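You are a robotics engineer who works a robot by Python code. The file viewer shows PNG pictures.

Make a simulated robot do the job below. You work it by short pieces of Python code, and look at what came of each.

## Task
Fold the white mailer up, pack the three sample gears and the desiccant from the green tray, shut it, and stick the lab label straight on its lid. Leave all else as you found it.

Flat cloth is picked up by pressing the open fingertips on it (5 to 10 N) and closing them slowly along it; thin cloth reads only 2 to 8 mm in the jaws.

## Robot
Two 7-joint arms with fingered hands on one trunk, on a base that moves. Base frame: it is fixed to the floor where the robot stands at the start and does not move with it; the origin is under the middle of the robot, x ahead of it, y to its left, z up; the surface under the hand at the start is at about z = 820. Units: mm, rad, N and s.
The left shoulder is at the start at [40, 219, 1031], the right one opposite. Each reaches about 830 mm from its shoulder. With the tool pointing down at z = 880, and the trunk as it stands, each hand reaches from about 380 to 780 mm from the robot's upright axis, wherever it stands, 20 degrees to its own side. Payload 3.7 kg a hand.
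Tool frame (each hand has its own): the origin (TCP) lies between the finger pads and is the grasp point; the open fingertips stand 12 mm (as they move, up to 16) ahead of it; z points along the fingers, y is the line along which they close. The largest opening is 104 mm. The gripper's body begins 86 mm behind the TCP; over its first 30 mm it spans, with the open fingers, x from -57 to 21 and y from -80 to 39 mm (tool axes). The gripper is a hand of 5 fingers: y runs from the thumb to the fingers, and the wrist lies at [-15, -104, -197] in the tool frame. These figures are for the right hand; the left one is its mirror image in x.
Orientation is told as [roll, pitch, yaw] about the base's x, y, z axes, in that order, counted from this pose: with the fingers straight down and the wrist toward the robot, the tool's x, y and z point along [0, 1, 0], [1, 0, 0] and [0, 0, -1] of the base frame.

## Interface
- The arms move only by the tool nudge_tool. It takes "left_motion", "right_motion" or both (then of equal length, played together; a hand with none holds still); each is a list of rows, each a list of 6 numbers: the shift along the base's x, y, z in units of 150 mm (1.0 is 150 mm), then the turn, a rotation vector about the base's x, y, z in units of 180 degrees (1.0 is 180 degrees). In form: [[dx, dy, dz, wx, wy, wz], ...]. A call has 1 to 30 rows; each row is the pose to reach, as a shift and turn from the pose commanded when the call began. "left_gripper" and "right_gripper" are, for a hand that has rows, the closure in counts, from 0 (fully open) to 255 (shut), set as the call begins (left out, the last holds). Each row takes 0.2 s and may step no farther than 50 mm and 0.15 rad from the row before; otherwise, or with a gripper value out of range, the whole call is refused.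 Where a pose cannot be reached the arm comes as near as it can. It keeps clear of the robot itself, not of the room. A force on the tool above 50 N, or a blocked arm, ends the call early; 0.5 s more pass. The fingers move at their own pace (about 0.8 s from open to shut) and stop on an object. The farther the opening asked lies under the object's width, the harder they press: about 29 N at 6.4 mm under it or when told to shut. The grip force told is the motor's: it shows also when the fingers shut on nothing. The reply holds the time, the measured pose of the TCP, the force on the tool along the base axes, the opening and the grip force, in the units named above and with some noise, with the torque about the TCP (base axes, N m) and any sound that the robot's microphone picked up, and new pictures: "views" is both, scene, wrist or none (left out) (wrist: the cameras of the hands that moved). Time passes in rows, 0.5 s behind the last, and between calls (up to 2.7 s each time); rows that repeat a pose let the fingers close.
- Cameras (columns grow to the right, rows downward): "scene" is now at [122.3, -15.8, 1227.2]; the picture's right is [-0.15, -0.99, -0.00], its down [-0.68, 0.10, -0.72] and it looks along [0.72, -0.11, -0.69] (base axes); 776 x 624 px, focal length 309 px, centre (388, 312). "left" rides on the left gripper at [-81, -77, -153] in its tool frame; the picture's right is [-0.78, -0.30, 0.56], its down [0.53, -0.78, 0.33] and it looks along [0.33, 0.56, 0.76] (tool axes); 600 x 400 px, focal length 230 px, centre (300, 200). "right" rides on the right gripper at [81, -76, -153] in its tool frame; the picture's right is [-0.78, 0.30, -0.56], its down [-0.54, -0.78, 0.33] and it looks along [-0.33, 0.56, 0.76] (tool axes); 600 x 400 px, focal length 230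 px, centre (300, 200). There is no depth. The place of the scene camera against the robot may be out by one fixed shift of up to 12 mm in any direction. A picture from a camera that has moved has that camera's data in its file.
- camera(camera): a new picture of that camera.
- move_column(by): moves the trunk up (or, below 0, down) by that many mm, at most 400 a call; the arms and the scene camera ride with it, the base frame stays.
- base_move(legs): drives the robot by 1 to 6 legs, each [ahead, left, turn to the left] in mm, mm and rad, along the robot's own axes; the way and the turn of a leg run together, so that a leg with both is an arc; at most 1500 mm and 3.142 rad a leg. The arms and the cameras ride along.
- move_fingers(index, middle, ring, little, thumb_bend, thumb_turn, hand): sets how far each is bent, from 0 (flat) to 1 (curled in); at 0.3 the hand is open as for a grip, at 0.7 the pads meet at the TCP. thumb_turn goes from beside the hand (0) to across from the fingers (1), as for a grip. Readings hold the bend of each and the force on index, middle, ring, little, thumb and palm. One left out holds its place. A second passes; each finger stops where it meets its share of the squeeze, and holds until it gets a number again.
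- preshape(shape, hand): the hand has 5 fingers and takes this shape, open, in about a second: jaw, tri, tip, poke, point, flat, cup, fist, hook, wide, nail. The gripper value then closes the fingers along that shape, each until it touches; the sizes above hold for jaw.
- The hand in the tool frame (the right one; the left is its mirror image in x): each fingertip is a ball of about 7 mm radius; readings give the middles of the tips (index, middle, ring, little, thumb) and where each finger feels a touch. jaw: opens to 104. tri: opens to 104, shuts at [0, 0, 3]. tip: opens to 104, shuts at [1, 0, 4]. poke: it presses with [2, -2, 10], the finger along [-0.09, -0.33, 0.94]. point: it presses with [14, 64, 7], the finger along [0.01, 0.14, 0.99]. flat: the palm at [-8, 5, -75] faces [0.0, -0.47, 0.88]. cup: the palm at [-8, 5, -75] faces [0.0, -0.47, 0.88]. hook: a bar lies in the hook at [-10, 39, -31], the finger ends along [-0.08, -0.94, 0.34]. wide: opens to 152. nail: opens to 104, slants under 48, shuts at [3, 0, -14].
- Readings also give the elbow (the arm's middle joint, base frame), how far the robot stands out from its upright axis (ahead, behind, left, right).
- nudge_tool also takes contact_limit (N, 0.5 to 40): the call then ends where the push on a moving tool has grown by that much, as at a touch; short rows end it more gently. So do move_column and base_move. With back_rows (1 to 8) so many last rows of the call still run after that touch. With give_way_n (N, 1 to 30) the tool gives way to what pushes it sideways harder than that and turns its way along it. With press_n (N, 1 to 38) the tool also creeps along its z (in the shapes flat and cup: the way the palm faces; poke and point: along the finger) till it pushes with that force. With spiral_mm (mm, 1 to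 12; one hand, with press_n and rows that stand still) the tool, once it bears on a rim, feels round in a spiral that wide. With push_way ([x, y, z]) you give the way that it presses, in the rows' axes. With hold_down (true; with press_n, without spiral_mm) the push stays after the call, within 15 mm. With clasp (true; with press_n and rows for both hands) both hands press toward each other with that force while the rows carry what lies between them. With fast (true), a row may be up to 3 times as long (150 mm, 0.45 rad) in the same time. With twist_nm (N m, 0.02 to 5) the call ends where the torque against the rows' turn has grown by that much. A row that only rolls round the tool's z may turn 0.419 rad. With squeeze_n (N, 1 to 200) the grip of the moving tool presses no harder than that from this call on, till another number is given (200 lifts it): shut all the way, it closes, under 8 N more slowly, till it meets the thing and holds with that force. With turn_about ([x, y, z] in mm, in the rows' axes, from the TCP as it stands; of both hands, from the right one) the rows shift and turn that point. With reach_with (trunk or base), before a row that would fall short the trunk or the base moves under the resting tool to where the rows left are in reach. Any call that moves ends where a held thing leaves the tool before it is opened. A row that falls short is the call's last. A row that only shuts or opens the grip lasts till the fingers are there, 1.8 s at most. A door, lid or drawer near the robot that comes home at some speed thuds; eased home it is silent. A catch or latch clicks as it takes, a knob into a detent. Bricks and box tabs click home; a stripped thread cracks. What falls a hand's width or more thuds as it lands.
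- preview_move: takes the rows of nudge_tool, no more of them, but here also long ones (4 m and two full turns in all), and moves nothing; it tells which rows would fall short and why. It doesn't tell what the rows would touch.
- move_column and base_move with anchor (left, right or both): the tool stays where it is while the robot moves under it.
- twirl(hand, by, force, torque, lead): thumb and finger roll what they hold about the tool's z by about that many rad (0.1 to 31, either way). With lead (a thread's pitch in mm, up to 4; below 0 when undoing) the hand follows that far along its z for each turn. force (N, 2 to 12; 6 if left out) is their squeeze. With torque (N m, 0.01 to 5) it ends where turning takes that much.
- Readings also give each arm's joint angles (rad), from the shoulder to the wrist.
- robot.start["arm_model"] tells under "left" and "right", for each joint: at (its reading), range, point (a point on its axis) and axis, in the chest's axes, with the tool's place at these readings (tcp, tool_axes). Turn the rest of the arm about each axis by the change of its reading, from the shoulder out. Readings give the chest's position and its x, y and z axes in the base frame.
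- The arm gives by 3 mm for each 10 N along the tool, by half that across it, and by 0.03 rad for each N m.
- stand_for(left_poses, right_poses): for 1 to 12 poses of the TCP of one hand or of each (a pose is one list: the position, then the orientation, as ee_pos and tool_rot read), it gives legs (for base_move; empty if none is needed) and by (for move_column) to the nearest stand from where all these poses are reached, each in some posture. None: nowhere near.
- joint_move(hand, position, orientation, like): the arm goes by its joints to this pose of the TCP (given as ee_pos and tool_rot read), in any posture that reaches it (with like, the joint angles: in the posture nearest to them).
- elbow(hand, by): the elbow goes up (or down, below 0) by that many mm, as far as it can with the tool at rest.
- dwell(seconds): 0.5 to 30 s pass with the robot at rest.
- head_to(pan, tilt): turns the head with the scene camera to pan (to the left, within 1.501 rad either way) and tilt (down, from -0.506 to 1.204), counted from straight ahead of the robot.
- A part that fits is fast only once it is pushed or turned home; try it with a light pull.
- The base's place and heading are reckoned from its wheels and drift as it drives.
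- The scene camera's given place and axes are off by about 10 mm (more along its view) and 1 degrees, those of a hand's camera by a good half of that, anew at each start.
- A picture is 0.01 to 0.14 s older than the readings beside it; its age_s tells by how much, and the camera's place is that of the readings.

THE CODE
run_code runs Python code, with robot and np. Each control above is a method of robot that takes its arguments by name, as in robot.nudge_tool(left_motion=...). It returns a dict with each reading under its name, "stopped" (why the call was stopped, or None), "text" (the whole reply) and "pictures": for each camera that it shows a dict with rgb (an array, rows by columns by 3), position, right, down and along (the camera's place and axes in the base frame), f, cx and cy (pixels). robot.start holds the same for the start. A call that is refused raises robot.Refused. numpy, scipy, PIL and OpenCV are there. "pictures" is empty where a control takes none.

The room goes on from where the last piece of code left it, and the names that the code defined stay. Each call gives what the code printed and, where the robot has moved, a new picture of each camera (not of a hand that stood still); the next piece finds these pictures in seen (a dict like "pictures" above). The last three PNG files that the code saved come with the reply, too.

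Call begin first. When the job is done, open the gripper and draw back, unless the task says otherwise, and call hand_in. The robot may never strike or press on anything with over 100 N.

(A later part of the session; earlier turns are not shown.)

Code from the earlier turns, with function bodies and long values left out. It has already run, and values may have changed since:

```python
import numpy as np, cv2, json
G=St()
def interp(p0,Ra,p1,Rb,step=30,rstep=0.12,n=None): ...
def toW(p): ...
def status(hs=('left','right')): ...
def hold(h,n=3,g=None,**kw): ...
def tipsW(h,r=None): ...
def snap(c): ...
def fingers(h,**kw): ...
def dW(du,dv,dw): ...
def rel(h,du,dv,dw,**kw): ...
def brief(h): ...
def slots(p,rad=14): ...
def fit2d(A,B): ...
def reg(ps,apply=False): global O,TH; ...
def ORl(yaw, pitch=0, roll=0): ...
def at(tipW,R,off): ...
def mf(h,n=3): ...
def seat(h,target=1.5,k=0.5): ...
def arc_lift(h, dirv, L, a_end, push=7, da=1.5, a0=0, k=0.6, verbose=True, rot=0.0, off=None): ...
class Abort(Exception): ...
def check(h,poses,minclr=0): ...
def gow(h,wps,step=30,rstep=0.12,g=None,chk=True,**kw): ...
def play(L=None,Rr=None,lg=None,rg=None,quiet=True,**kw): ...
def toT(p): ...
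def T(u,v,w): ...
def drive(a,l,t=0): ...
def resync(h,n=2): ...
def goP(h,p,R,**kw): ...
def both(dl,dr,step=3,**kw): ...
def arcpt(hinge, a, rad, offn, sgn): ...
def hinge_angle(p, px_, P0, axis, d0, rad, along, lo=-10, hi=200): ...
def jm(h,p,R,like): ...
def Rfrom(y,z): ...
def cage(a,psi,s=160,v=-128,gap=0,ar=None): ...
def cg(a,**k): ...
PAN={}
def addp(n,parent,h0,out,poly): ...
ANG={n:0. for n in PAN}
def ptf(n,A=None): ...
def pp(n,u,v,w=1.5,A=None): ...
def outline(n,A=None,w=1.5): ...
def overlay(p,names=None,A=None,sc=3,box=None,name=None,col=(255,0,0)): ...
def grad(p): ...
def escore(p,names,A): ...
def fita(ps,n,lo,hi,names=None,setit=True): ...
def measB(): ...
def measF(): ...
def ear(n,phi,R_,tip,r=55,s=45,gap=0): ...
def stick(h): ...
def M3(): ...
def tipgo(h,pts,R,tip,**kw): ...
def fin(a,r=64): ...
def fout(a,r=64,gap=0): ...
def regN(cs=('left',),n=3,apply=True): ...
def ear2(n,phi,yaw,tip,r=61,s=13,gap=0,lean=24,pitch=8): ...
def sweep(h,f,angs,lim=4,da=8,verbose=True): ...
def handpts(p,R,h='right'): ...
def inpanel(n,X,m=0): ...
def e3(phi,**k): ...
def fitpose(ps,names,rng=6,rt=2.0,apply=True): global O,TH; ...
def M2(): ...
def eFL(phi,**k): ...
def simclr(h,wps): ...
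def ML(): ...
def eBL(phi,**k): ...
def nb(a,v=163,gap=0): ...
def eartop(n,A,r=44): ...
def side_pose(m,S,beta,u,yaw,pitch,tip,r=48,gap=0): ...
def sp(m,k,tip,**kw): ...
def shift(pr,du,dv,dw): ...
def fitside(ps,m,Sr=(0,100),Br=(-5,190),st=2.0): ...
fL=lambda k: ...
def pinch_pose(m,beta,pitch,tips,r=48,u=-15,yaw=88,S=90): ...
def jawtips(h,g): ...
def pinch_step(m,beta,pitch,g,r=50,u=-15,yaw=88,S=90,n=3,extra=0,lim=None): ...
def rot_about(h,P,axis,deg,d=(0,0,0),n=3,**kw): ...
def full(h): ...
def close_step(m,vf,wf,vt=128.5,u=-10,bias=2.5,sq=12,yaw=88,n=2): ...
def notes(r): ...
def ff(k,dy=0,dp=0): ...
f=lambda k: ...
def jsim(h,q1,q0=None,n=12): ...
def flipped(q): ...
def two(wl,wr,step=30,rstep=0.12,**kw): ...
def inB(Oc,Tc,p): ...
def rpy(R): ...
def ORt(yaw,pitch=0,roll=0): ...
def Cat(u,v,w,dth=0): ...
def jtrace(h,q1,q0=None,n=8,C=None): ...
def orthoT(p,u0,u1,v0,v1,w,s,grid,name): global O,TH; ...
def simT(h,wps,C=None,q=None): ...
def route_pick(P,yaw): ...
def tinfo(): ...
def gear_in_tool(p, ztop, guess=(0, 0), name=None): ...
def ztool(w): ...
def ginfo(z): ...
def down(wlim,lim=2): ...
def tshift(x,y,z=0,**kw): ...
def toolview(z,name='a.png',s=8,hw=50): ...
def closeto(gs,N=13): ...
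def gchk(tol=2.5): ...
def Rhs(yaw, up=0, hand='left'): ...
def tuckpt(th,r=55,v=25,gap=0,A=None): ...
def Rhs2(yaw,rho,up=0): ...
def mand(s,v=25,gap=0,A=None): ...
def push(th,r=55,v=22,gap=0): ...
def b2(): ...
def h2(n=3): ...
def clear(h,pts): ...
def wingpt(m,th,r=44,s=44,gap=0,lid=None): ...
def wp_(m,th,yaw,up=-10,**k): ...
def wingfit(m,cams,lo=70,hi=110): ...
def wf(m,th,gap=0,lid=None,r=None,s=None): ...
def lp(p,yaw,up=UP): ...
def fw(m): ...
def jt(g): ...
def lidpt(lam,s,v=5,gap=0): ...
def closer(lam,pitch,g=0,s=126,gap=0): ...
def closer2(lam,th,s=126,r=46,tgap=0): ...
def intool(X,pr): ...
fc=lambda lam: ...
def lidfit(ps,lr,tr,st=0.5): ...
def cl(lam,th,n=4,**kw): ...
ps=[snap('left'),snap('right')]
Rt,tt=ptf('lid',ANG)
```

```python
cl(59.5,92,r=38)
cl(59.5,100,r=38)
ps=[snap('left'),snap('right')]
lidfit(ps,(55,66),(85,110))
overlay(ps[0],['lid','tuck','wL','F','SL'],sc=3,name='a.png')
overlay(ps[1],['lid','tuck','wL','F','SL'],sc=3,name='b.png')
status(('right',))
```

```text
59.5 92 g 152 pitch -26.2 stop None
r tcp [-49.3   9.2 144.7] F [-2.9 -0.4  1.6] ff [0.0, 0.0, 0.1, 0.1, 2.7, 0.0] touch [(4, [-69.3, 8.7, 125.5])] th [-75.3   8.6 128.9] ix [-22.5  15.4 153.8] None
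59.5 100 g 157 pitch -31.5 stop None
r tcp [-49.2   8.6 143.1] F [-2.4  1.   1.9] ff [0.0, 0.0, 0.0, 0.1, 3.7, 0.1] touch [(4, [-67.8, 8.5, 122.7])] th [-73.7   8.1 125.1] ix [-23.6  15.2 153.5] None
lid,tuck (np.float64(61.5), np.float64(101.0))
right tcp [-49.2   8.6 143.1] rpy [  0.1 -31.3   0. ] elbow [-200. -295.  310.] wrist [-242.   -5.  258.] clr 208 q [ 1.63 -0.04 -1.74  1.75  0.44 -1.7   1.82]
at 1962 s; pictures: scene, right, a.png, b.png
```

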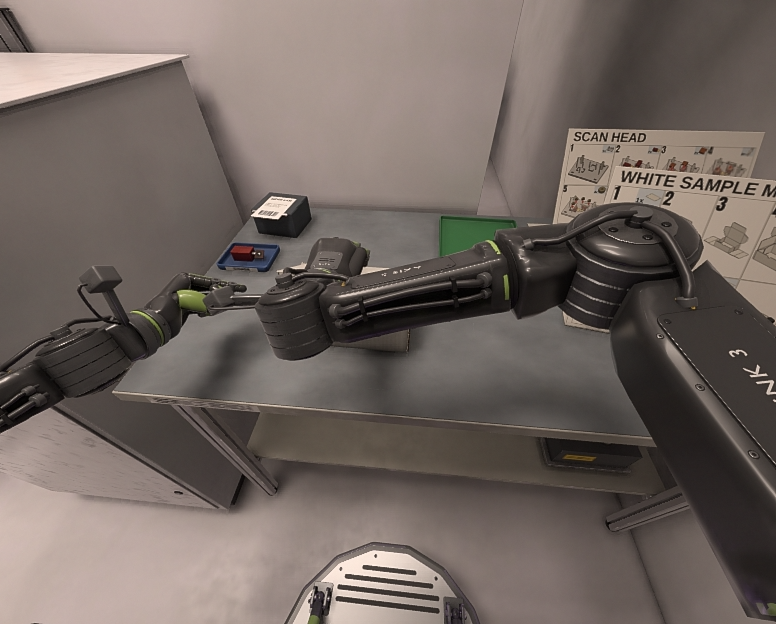

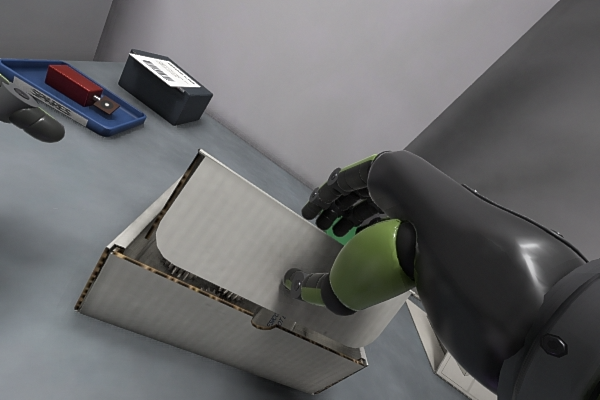

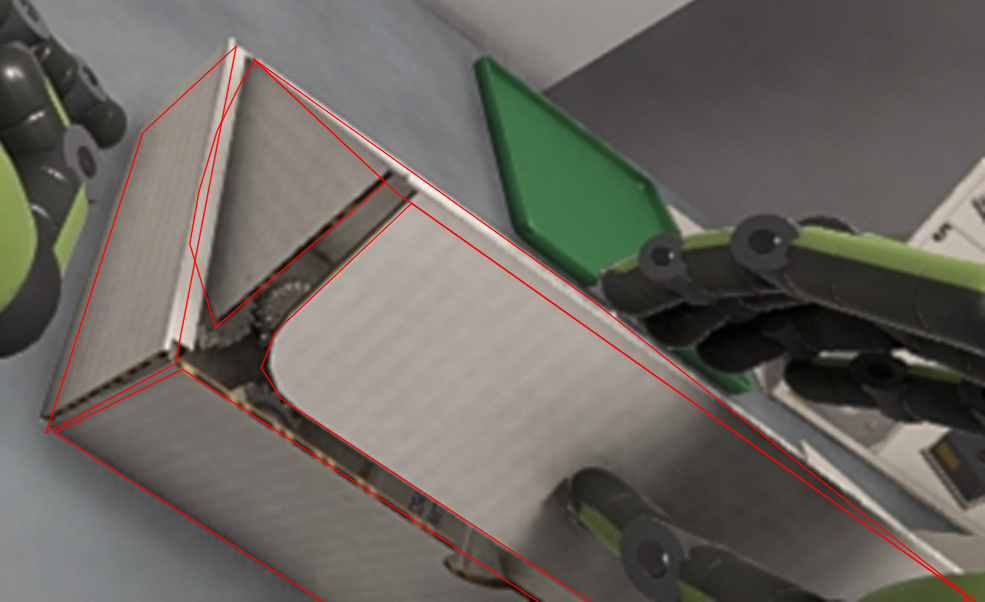

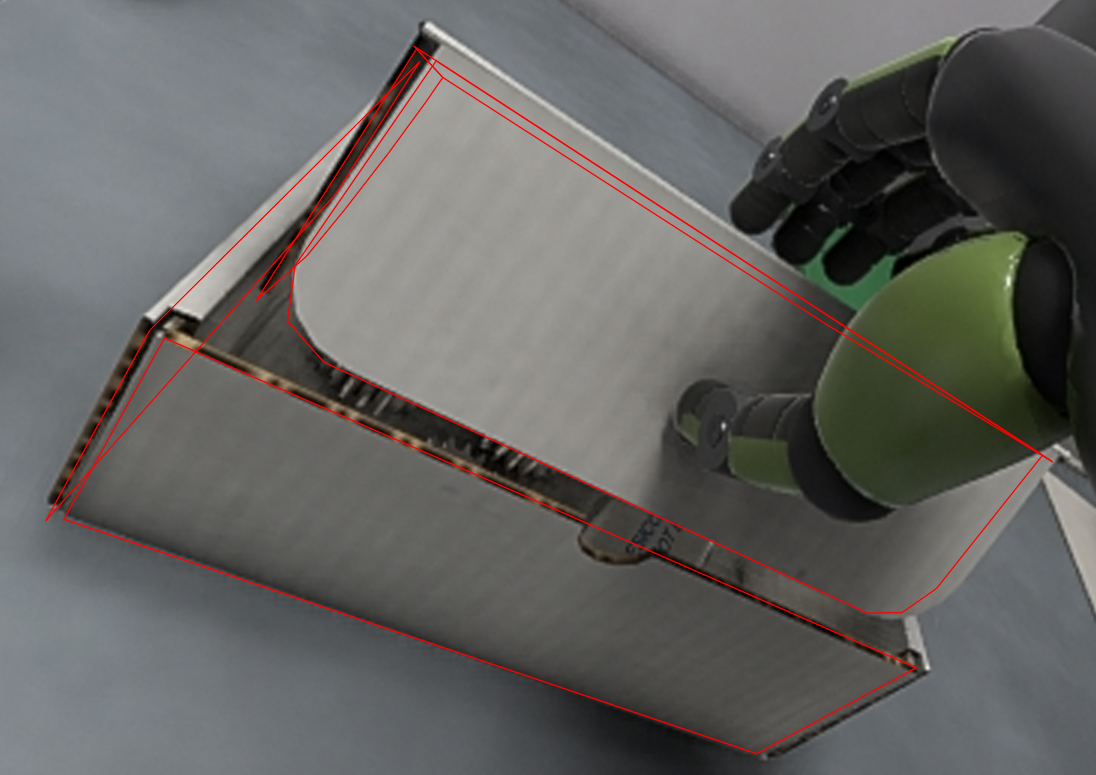

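```python
cl(60.5,104,r=38)
cl(63.5,104.5,r=38)
ps=[snap('left'),snap('right')]
lidfit(ps,(58,70),(92,112))
overlay(ps[0],['lid','tuck','wL','F','SL'],sc=3,name='a.png')
overlay(ps[1],['lid','tuck','wL','F','SL'],sc=3,name='b.png')
status(('right',))
```

```text
60.5 104 g 160 pitch -35.2 stop None
r tcp [-49.    9.5 139.8] F [-2.7  0.6  2.4] ff [0.0, 0.0, 0.0, 0.1, 3.4, 0.0] touch [(4, [-64.7, 10.1, 119.6])] th [-70.9  10.  120.9] ix [-24.1  16.2 151.8] None
63.5 104.5 g 161 pitch -38.5 stop None
r tcp [-51.4   9.1 132.2] F [-3.  -0.4  2.1] ff [0.0, 0.0, 0.0, 0.0, 3.4, 0.0] touch [(4, [-64.8, 8.6, 111.5])] th [-70.7   8.5 113.4] ix [-27.3  15.9 145.6] None
lid,tuck (np.float64(64.0), np.float64(106.0))
right tcp [-51.4   9.1 132.2] rpy [ -0.2 -38.1   0.6] elbow [-200. -293.  273.] wrist [-256.   -8.  223.] clr 176 q [ 1.5  -0.04 -1.75  1.77  0.19 -1.78  1.79]
at 1964 s; pictures: scene, right, a.png, b.png
```

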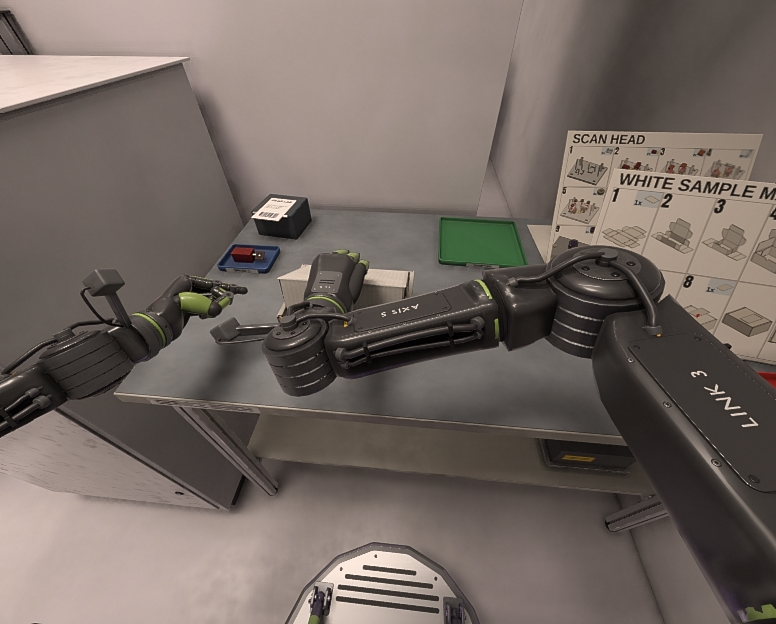

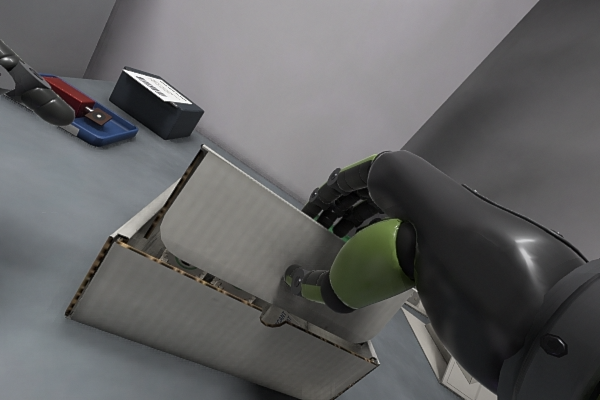

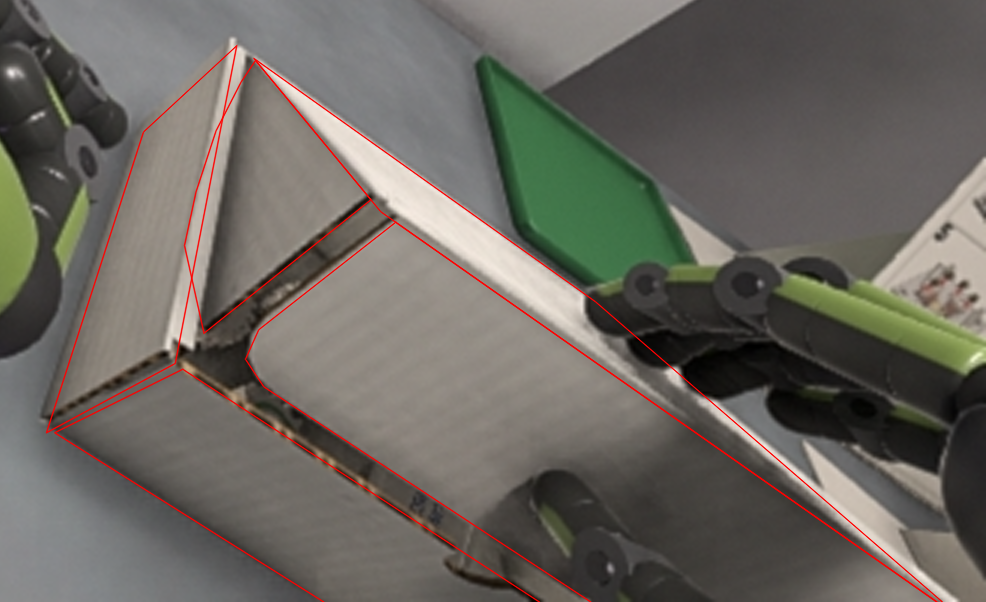

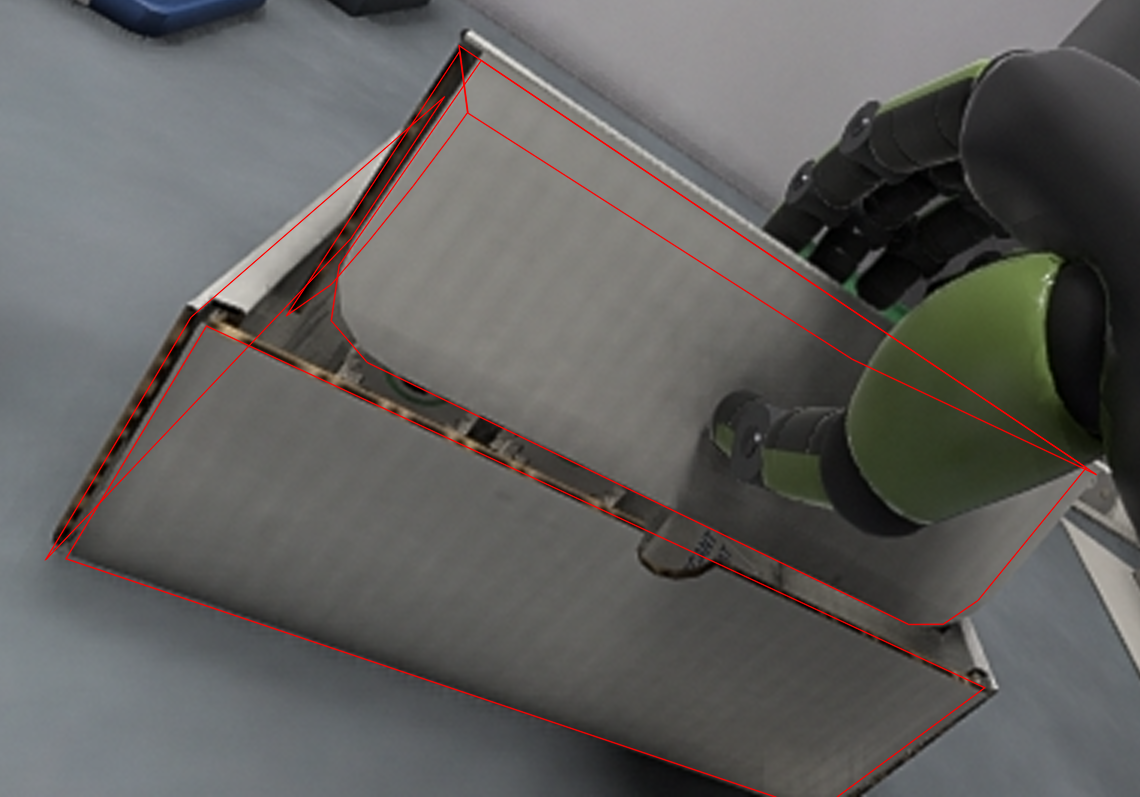

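```python
cl(67,103.5,r=38)
cl(70,102,r=38)
ps=[snap('left'),snap('right')]
lidfit(ps,(64,76),(92,112))
overlay(ps[0],['lid','tuck','wL','F','SL'],sc=3,name='a.png')
overlay(ps[1],['lid','tuck','wL','F','SL'],sc=3,name='b.png')
status(('right',))
```

```text
67 103.5 g 160 pitch -41.3 stop None
r tcp [-55.2   7.8 124.6] F [-0.8 -0.6  1.7] ff [0.1, 0.0, 0.0, 0.0, 2.5, 0.1] touch [(4, [-67.8, 7.7, 102.4])] th [-74.5   7.3 104.3] ix [-31.8  14.6 139.2] None
70 102 g 159 pitch -43.3 stop None
r tcp [-57.6   7.9 117.2] F [-3.8 -0.4  1.6] ff [0.1, 0.1, 0.1, 0.1, 2.9, 0.0] touch [(4, [-69.7, 7.7, 94.0])] th [-76.1   7.4  96.1] ix [-34.8  14.6 132.7] None
lid,tuck (np.float64(67.0), np.float64(104.0))
right tcp [-57.6   7.9 117.2] rpy [ -0.1 -43.3   0.4] elbow [-214. -298.  205.] wrist [-271.   -8.  191.] clr 143 q [ 1.27 -0.03 -1.67  1.78 -0.13 -1.82  1.64]
at 1967 s; pictures: scene, right, a.png, b.png
```

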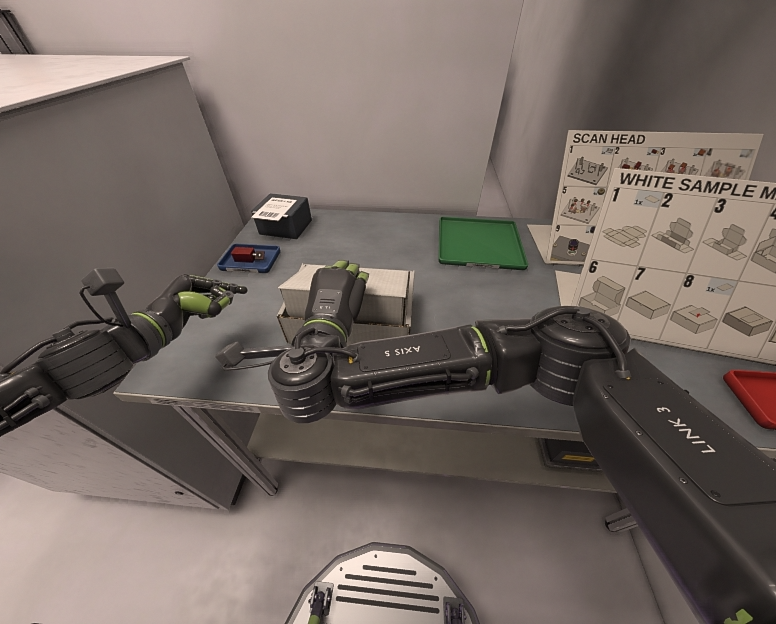

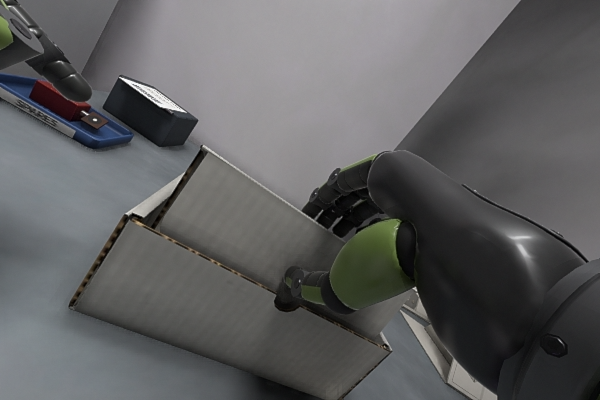

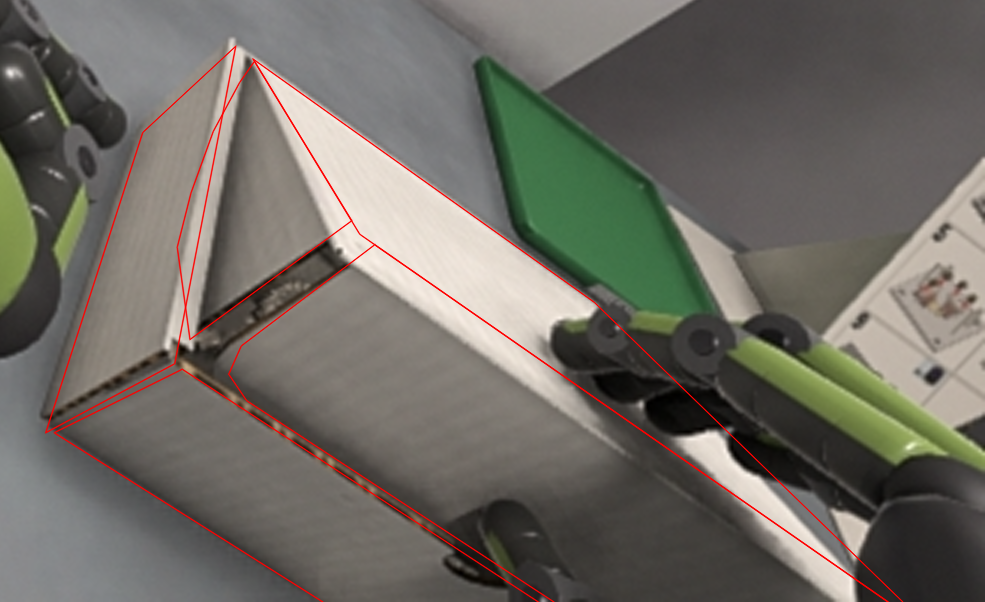

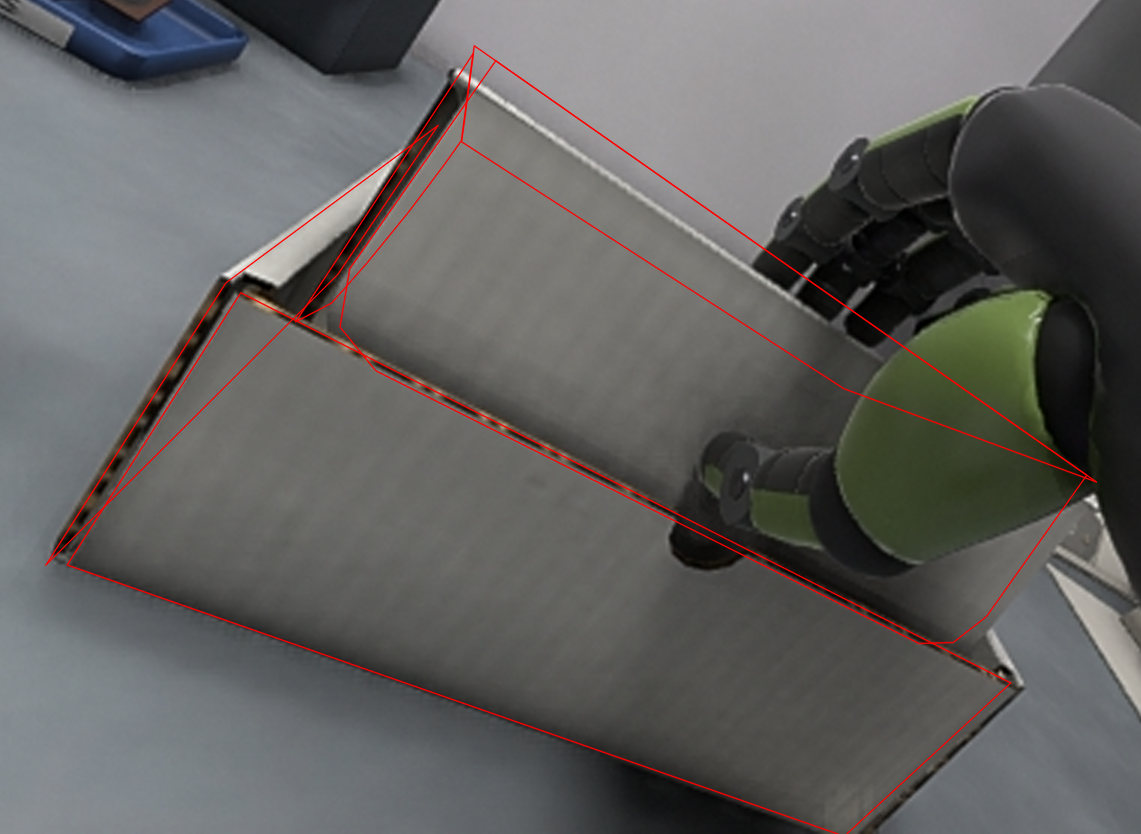

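```python
ANG['lid']=70.5;ANG['tuck']=101
print({k:v for k,v in G.r.items() if k.startswith('right') and ('bend' in k or 'finger' in k)})
pr_=closer(72,-42,159,126,gap=-2)
play(Rr=interp(*G.cmd['right'],*pr_,n=3));brief('right')
print(G.r['text'][:1500])
```

```text
{'right_bend': [0.55, 0.55, 0.55, 0.55, 0.55, 1.0], 'right_finger forces': [0.1, 0.1, 0.1, 0.1, 2.9, 0.0], 'right_fingertips': [[6.6, 27.3, 4.4], [-10.3, 27.0, 4.4], [-27.3, 27.1, 0.5], [-42.6, 29.0, -11.9], [-0.4, -27.9, 2.7]]}
r tcp [-60.3   8.8 112.1] F [-2.   0.2  1.6] ff [0.7, 0.6, 0.0, 0.0, 2.3, 0.0] touch [(0, [-40.0, 15.1, 121.1]), (1, [-39.3, -2.2, 120.6]), (4, [-72.8, 8.0, 89.5])] th [-79.3   8.3  91.5] ix [-37.1  15.5 127. ] None
clock: 1967.7
left_ee_pos: [386.1, -116.4, 940.5]
left_tool_rot: [-1.185, -0.007, 0.599]
left_ft_force: [0.3, 0.3, -0.6]
left_torque: [-0.01, -0.01, -0.03]
left_width: 0.0
left_grip_force: 0.0
left_shape: poke
left_bend: [0.71, 0.93, 0.95, 0.96, 1.0, 1.0]
left_finger forces: [0.1, 0.0, 0.0, 0.0, 0.0, 0.0]
left_fingertips: [[-2.7, -1.2, 1.4], [9.5, -4.9, -46.6], [25.1, -6.3, -54.5], [36.4, -9.3, -60.7], [-6.3, -3.9, -40.6]]
left_joint angles: [-0.086, 1.293, -0.188, 2.187, 0.152, -0.499, 2.442]
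left_elbow: [-34.4, 158.6, 1027.3]
right_ee_pos: [369.3, -287.2, 932.1]
right_tool_rot: [-0.005, -0.731, -0.093]
right_ft_force: [-2.0, 0.4, 1.6]
right_torque: [0.0, 0.01, -0.01]
right_width: 39.7
right_grip_force: 0.1
right_shape: jaw
right_bend: [0.55, 0.55, 0.55, 0.55, 0.55, 1.0]
right_finger forces: [0.7, 0.6, 0.0, 0.0, 2.3, 0.0]
right_fingertips: [[6.6, 27.3, 4.4], [-10.3, 27.0, 4.4], [-27.3, 27.1, 0.5], [-42.6, 29.0, -11.9], [-0.4, -27.9, 2.7]]
right_touch: [[6.2, 21.2, 6.9], [-11.1, 21.3, 7.7], -, -, [-0.7, -24.4, 8.5]]
right_joint angles: [1.22, -0.026, -1.623, 1.777, -0.162, -1.81, 1.585]
right_elbow: [182.0, -574.8, 1007.0]
right joints allow a turn about the tool's z of: [0.698, -1.745]
trunk travel left (down, up): [-356.0, 115.0]
robot x, y, heading: [-136.4, -354.7, -0.089]
stands out: [534.0, 371.0, 601.0, 272.0]
chest position: [-136.2, -354.6, 1118.0]
chest axes: [[0.9959, -0.0906, -0.0006], [0.0906, 0.9959, -0.0023], [0.0008, 0.0022, 1.0]]
head pan, tilt: [0.082, 0.799
at 1968 s; pictures: scene, right
```

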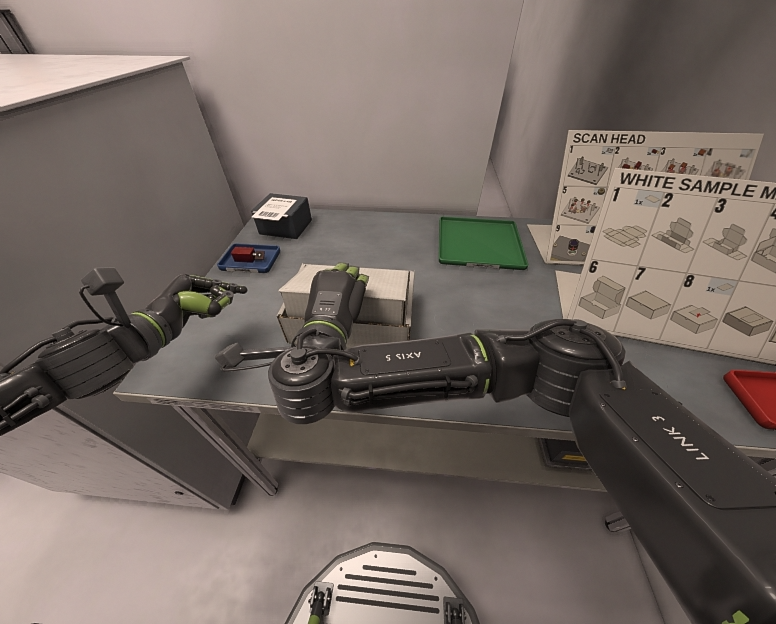

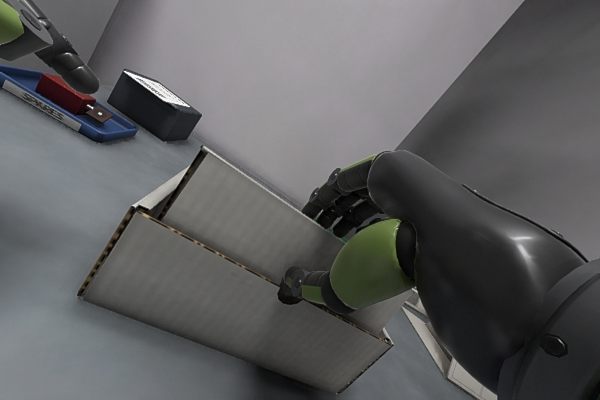

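```python
r=robot.move_fingers(hand='right',thumb_bend=0.45);G.r=r;notes(r);brief('right')
pr_=closer(73,-28,159,126,gap=-2)
play(Rr=interp(*G.cmd['right'],*pr_,n=5));brief('right')
r=robot.move_fingers(hand='right',thumb_bend=0.3);G.r=r;notes(r);brief('right')
ps=[snap('left'),snap('right')]
ANG['lid']=74;ANG['tuck']=96
overlay(ps[0],['lid','tuck','wL','F','SL'],sc=3,name='a.png')
overlay(ps[1],['lid','tuck','wL','F','SL'],sc=3,name='b.png')
```

```text
r tcp [-59.    7.5 113.4] F [-0.3  0.2  0.6] ff [0.3, 0.2, 0.1, 0.0, 0.0, 0.0] touch [] th [-86.7   4.6  84.4] ix [-35.8  14.2 128.4] None
r tcp [-62.6   8.4 115.9] F [ 1.5 -0.5  1.5] ff [0.6, 1.0, 0.1, 0.0, 0.0, 0.0] touch [(0, [-39.0, 14.2, 120.0]), (1, [-35.4, -3.5, 118.7])] th [-96.5   5.8  94.4] ix [-36.5  15.  124.9] None
r tcp [-62.8   8.4 115.8] F [0.7 0.3 1. ] ff [0.5, 1.0, 0.0, 0.0, 0.0, 0.0] touch [(0, [-39.3, 14.3, 120.1]), (1, [-35.5, -3.4, 117.9])] th [-114.8    2.6   87.2] ix [-36.7  15.1 124.8] None
at 1971 s; pictures: scene, right, a.png, b.png
```

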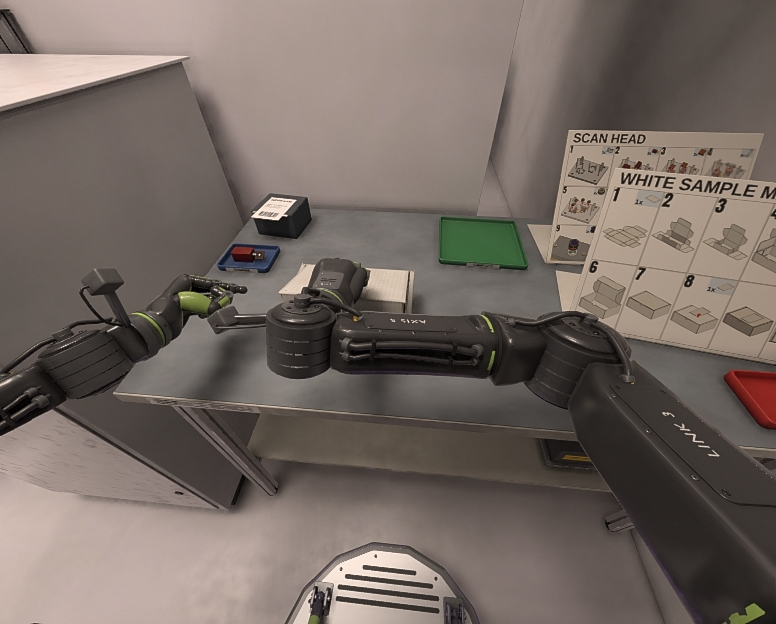

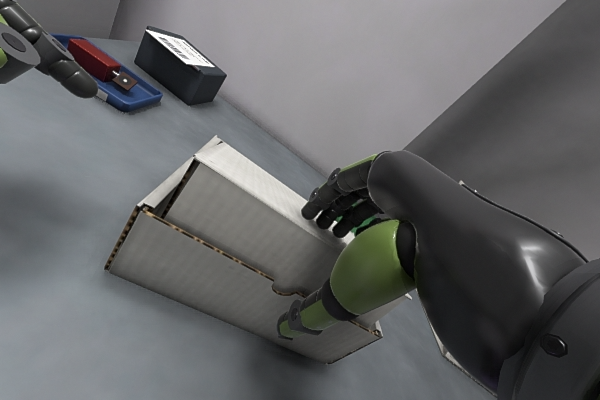

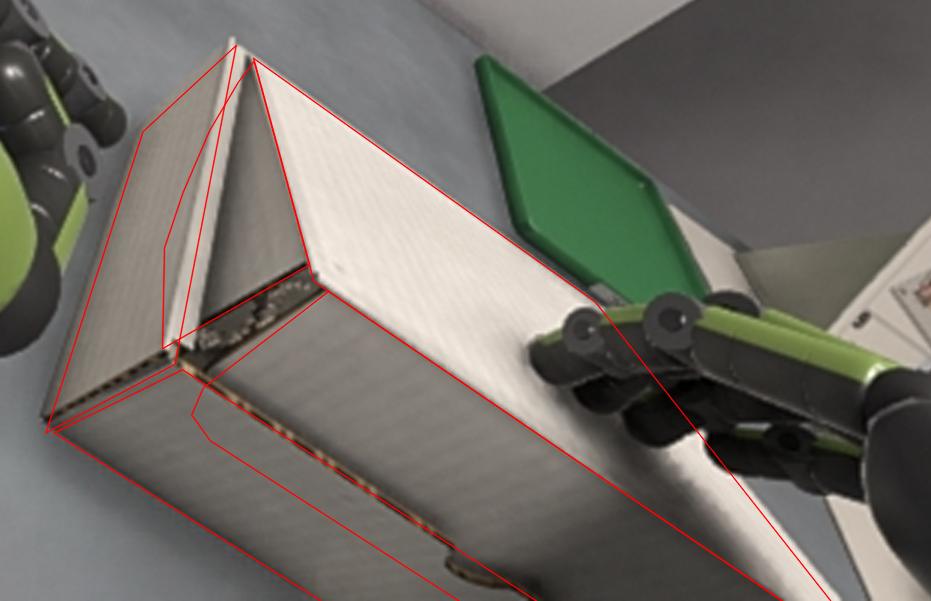

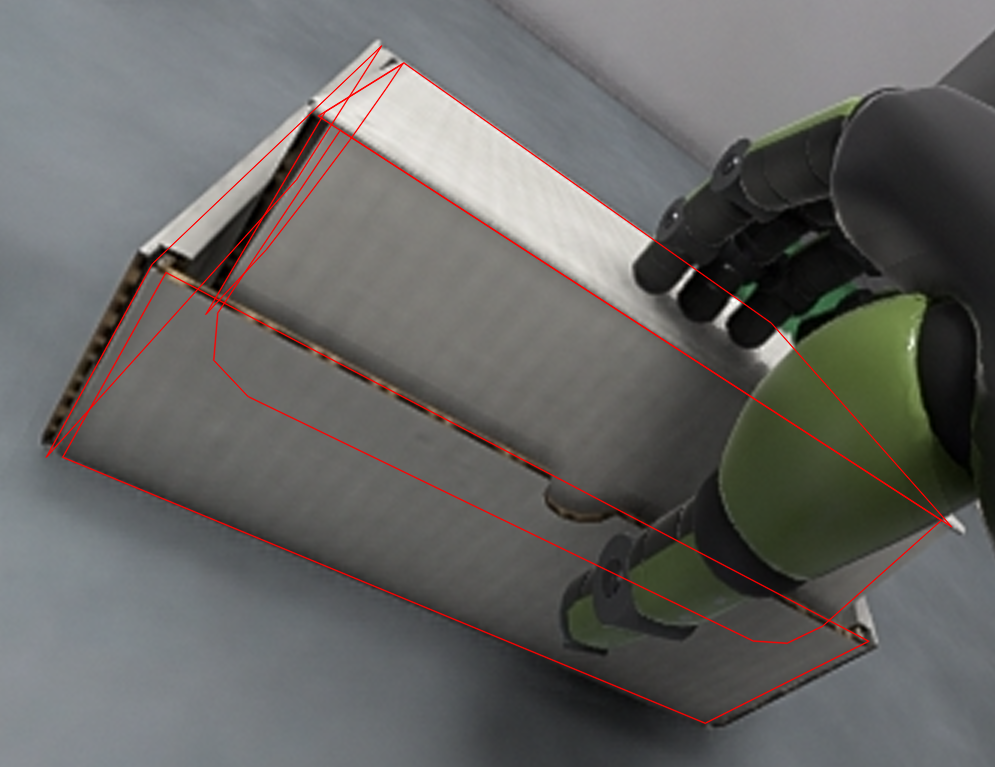

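```python
for lam,pt in ((79,-26),(84,-24),(88,-22)):
    pr_=closer(lam,pt,159,127,gap=-2)
    play(Rr=interp(*G.cmd['right'],*pr_,n=4),contact_limit=6);brief('right')
    if G.r['stopped']:break
ps=[snap('left'),snap('right')]
ANG['lid']=lam+1;ANG['tuck']=92
overlay(ps[0],['lid','F','SL'],sc=3,name='a.png')
overlay(ps[1],['lid','F','SL'],sc=3,name='b.png')
```

```text
r tcp [-67.8   7.3 105.1] F [ 1.2 -0.3  1.7] ff [0.3, 1.4, 0.0, 0.1, 0.0, 0.1] touch [(1, [-37.9, -4.5, 105.8])] th [-120.1    2.2   78.3] ix [-41.4  14.  113.1] None
r tcp [-72.6   9.4  94.5] F [ 0.6 -0.3  1.6] ff [0.0, 1.5, 0.0, 0.0, 0.0, 0.1] touch [(1, [-43.5, -2.7, 94.0])] th [-125.7    4.4   69.4] ix [-45.9  16.1 101.7] None
r tcp [-72.9   9.   86.8] F [ 0.3 -0.7  1.6] ff [0.1, 1.3, 0.0, 0.0, 0.0, 0.0] touch [(1, [-43.6, -3.0, 84.9])] th [-126.9    4.    63.8] ix [-46.   15.7  93. ] None
at 1975 s; pictures: scene, right, a.png, b.png
```

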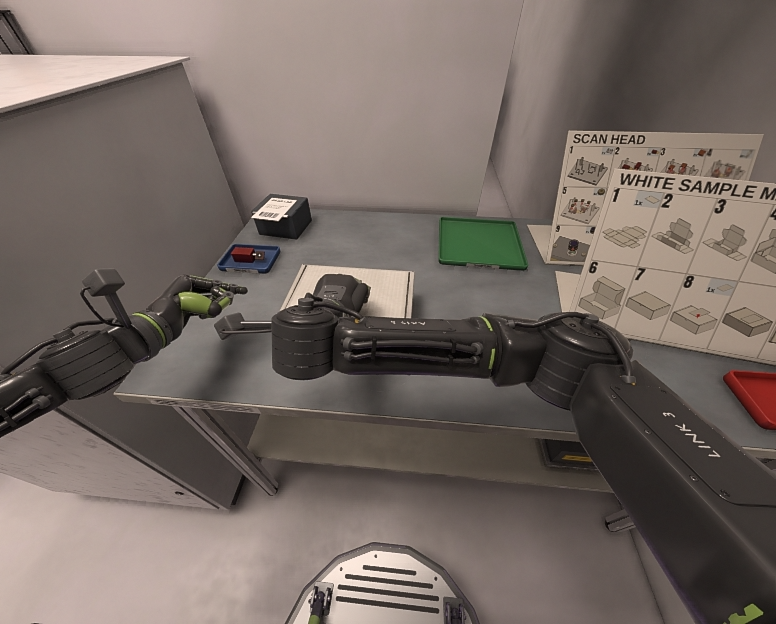

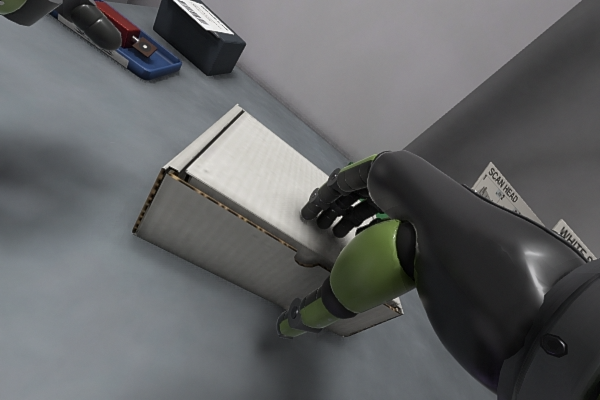

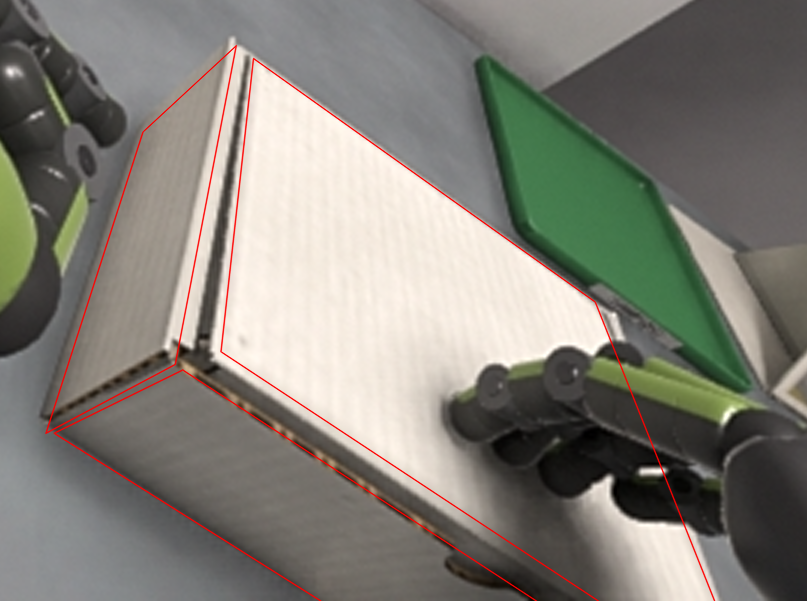

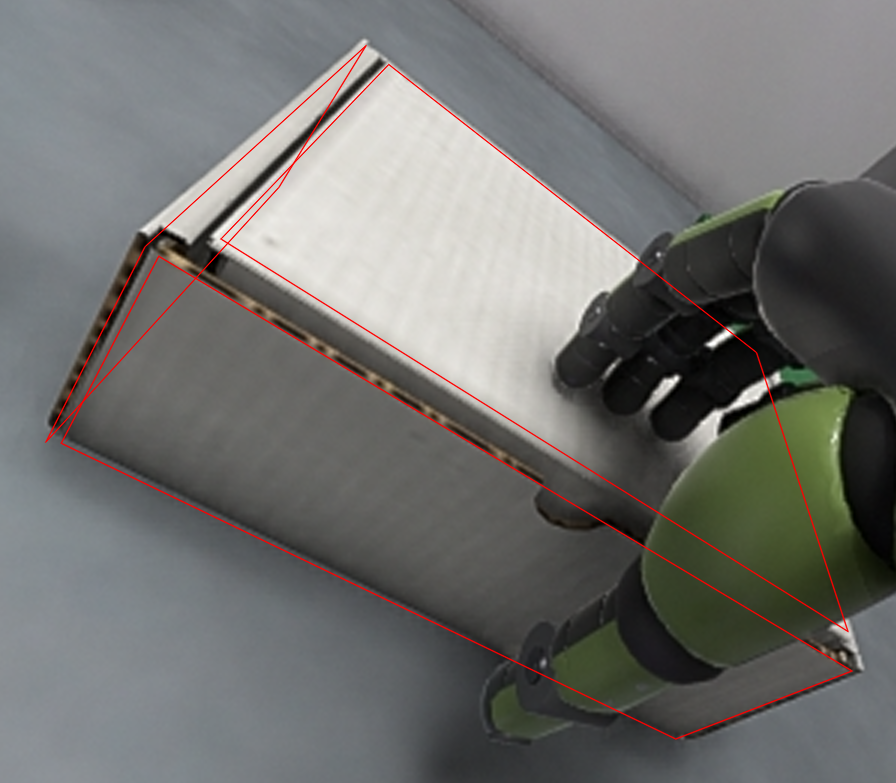

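```python
for i in range(7):
    p0,R0_=G.cmd['right']
    play(Rr=interp(p0,R0_,p0+np.array([0,0,-2.5]),R0_,n=2),contact_limit=6);brief('right')
    if G.r['stopped'] or G.r['right_ft_force'][2]>7:break
ps=[snap('left'),snap('right')]
ANG['lid']=91.5
overlay(ps[0],['lid','F','SL'],sc=3,name='a.png')
overlay(ps[1],['lid','F','SL'],sc=3,name='b.png')
```

```text
r tcp [-73.5   8.5  84.3] F [0.5 0.9 1.3] ff [0.0, 1.3, 0.0, 0.0, 0.0, 0.0] touch [(1, [-45.0, -2.1, 82.6])] th [-127.5    3.6   61.3] ix [-46.5  15.2  90.5] None
r tcp [-72.5   8.4  81.6] F [-0.1  1.   1.2] ff [0.0, 1.2, 0.1, 0.0, 0.0, 0.0] touch [(1, [-43.5, -3.1, 80.2])] th [-126.4    3.4   58.5] ix [-45.5  15.1  87.8] None
r tcp [-72.5   8.2  78.6] F [0.1 0.7 1.7] ff [0.1, 1.2, 0.0, 0.0, 0.0, 0.0] touch [(1, [-43.9, -3.0, 76.7])] th [-126.6    3.1   55.6] ix [-45.6  15.   84.7] None
r tcp [-71.4   8.8  79.4] F [ 0.5 -2.3  4.1] ff [0.0, 3.9, 0.1, 0.1, 0.0, 0.0] touch [(1, [-43.2, -2.2, 77.9])] th [-125.3    4.    56.2] ix [-44.5  15.4  85.7] None
r tcp [-71.6   8.9  78.9] F [-0.5 -0.8  7. ] ff [0.5, 6.5, 0.0, 0.0, 0.1, 0.0] touch [(0, [-41.0, 19.3, 78.8]), (1, [-42.8, -2.1, 78.9])] th [-125.4    4.1   55.4] ix [-44.7  15.5  85.3] None
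r tcp [-72.6   9.6  77.2] F [-0.3 -0.5 10.7] ff [2.1, 8.0, 0.1, 0.1, 0.1, 0.1] touch [(0, [-41.1, 20.0, 77.4]), (1, [-43.8, -1.0, 77.7])] th [-126.2    4.7   53.4] ix [-45.7  16.3  83.8] None
at 1979 s; pictures: scene, right, a.png, b.png
```

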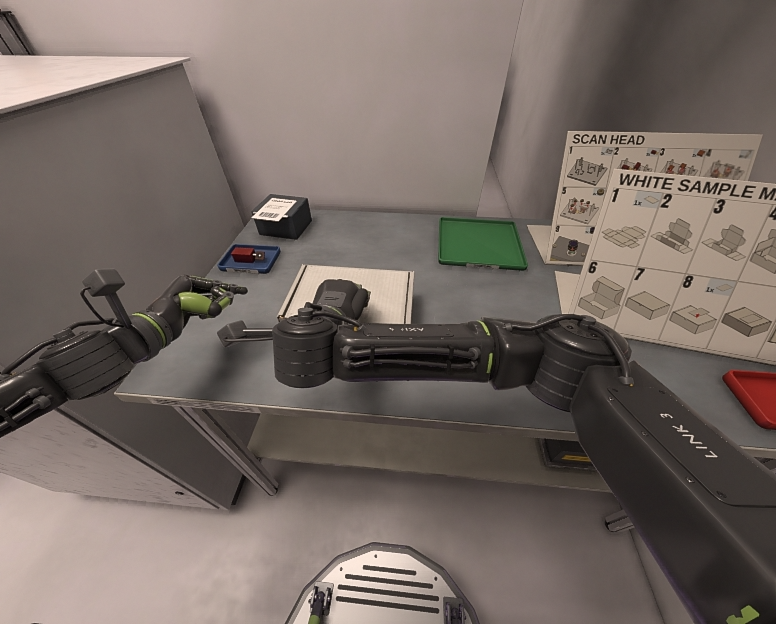

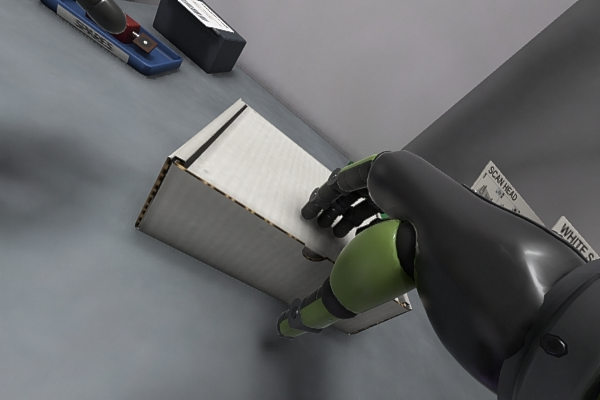

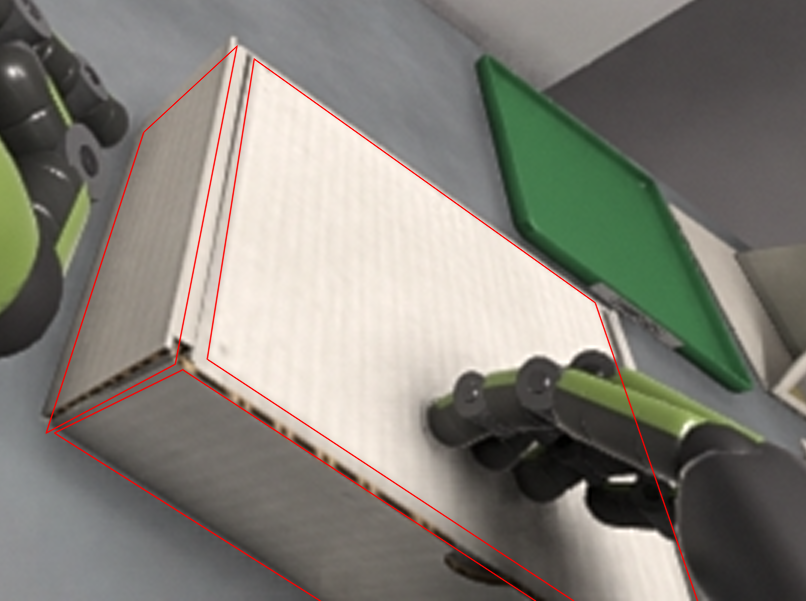

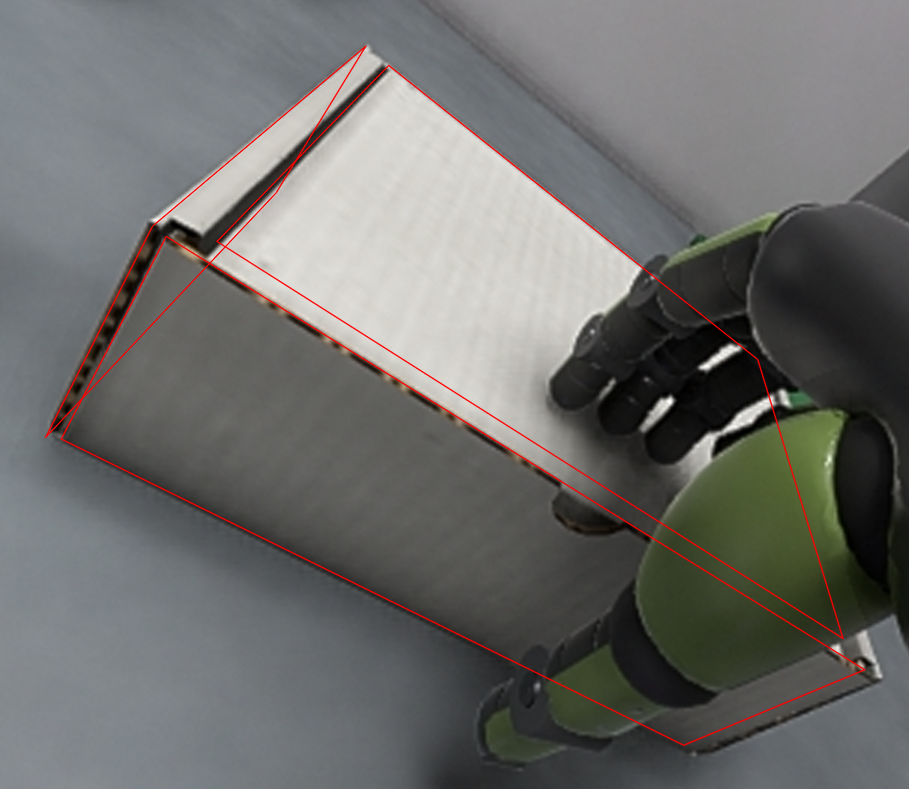

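```python
hold('right',5)
for i in range(6):
    p0,R0_=G.cmd['right']
    play(Rr=interp(p0,R0_,p0+np.array([0,0,4.0]),R0_,n=2));brief('right')
ps=[snap('left'),snap('right')]
overlay(ps[0],['lid','F','SL'],sc=3,name='a.png')
overlay(ps[1],['lid','F','SL'],sc=3,name='b.png')
```

```text
r tcp [-72.4   9.8  77.5] F [-0.3 -1.   3.5] ff [1.8, 1.5, 0.0, 0.1, 0.0, 0.0] touch [(0, [-41.0, 20.0, 77.8]), (1, [-43.3, -1.7, 77.9])] th [-126.3    4.7   54.2] ix [-45.9  15.5  83.8] None
r tcp [-72.3   8.7  80. ] F [0.1 0.  0.2] ff [0.0, 0.0, 0.1, 0.0, 0.0, 0.0] touch [] th [-126.3    3.6   57. ] ix [-45.8  14.4  86.2] None
r tcp [-73.6   7.7  83.3] F [-0.1  0.4 -0.1] ff [0.0, 0.0, 0.0, 0.0, 0.0, 0.0] touch [] th [-127.6    2.7   60.3] ix [-47.1  13.5  89.5] None
r tcp [-72.1   9.5  86.4] F [-0.7 -0.5  0.1] ff [0.1, 0.0, 0.0, 0.0, 0.1, 0.0] touch [] th [-126.1    4.5   63.4] ix [-45.6  15.2  92.6] None
r tcp [-72.6   7.3  92.5] F [-0.1 -0.1  0.6] ff [0.1, 0.0, 0.0, 0.0, 0.0, 0.0] touch [] th [-126.6    2.3   69.5] ix [-46.1  13.1  98.7] None
r tcp [-71.6   6.6  95.7] F [ 0.2 -0.3 -1. ] ff [0.1, 0.0, 0.1, 0.0, 0.0, 0.0] touch [] th [-125.6    1.6   72.7] ix [-45.1  12.4 101.9] None
at 1985 s; pictures: scene, right, a.png, b.png
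```

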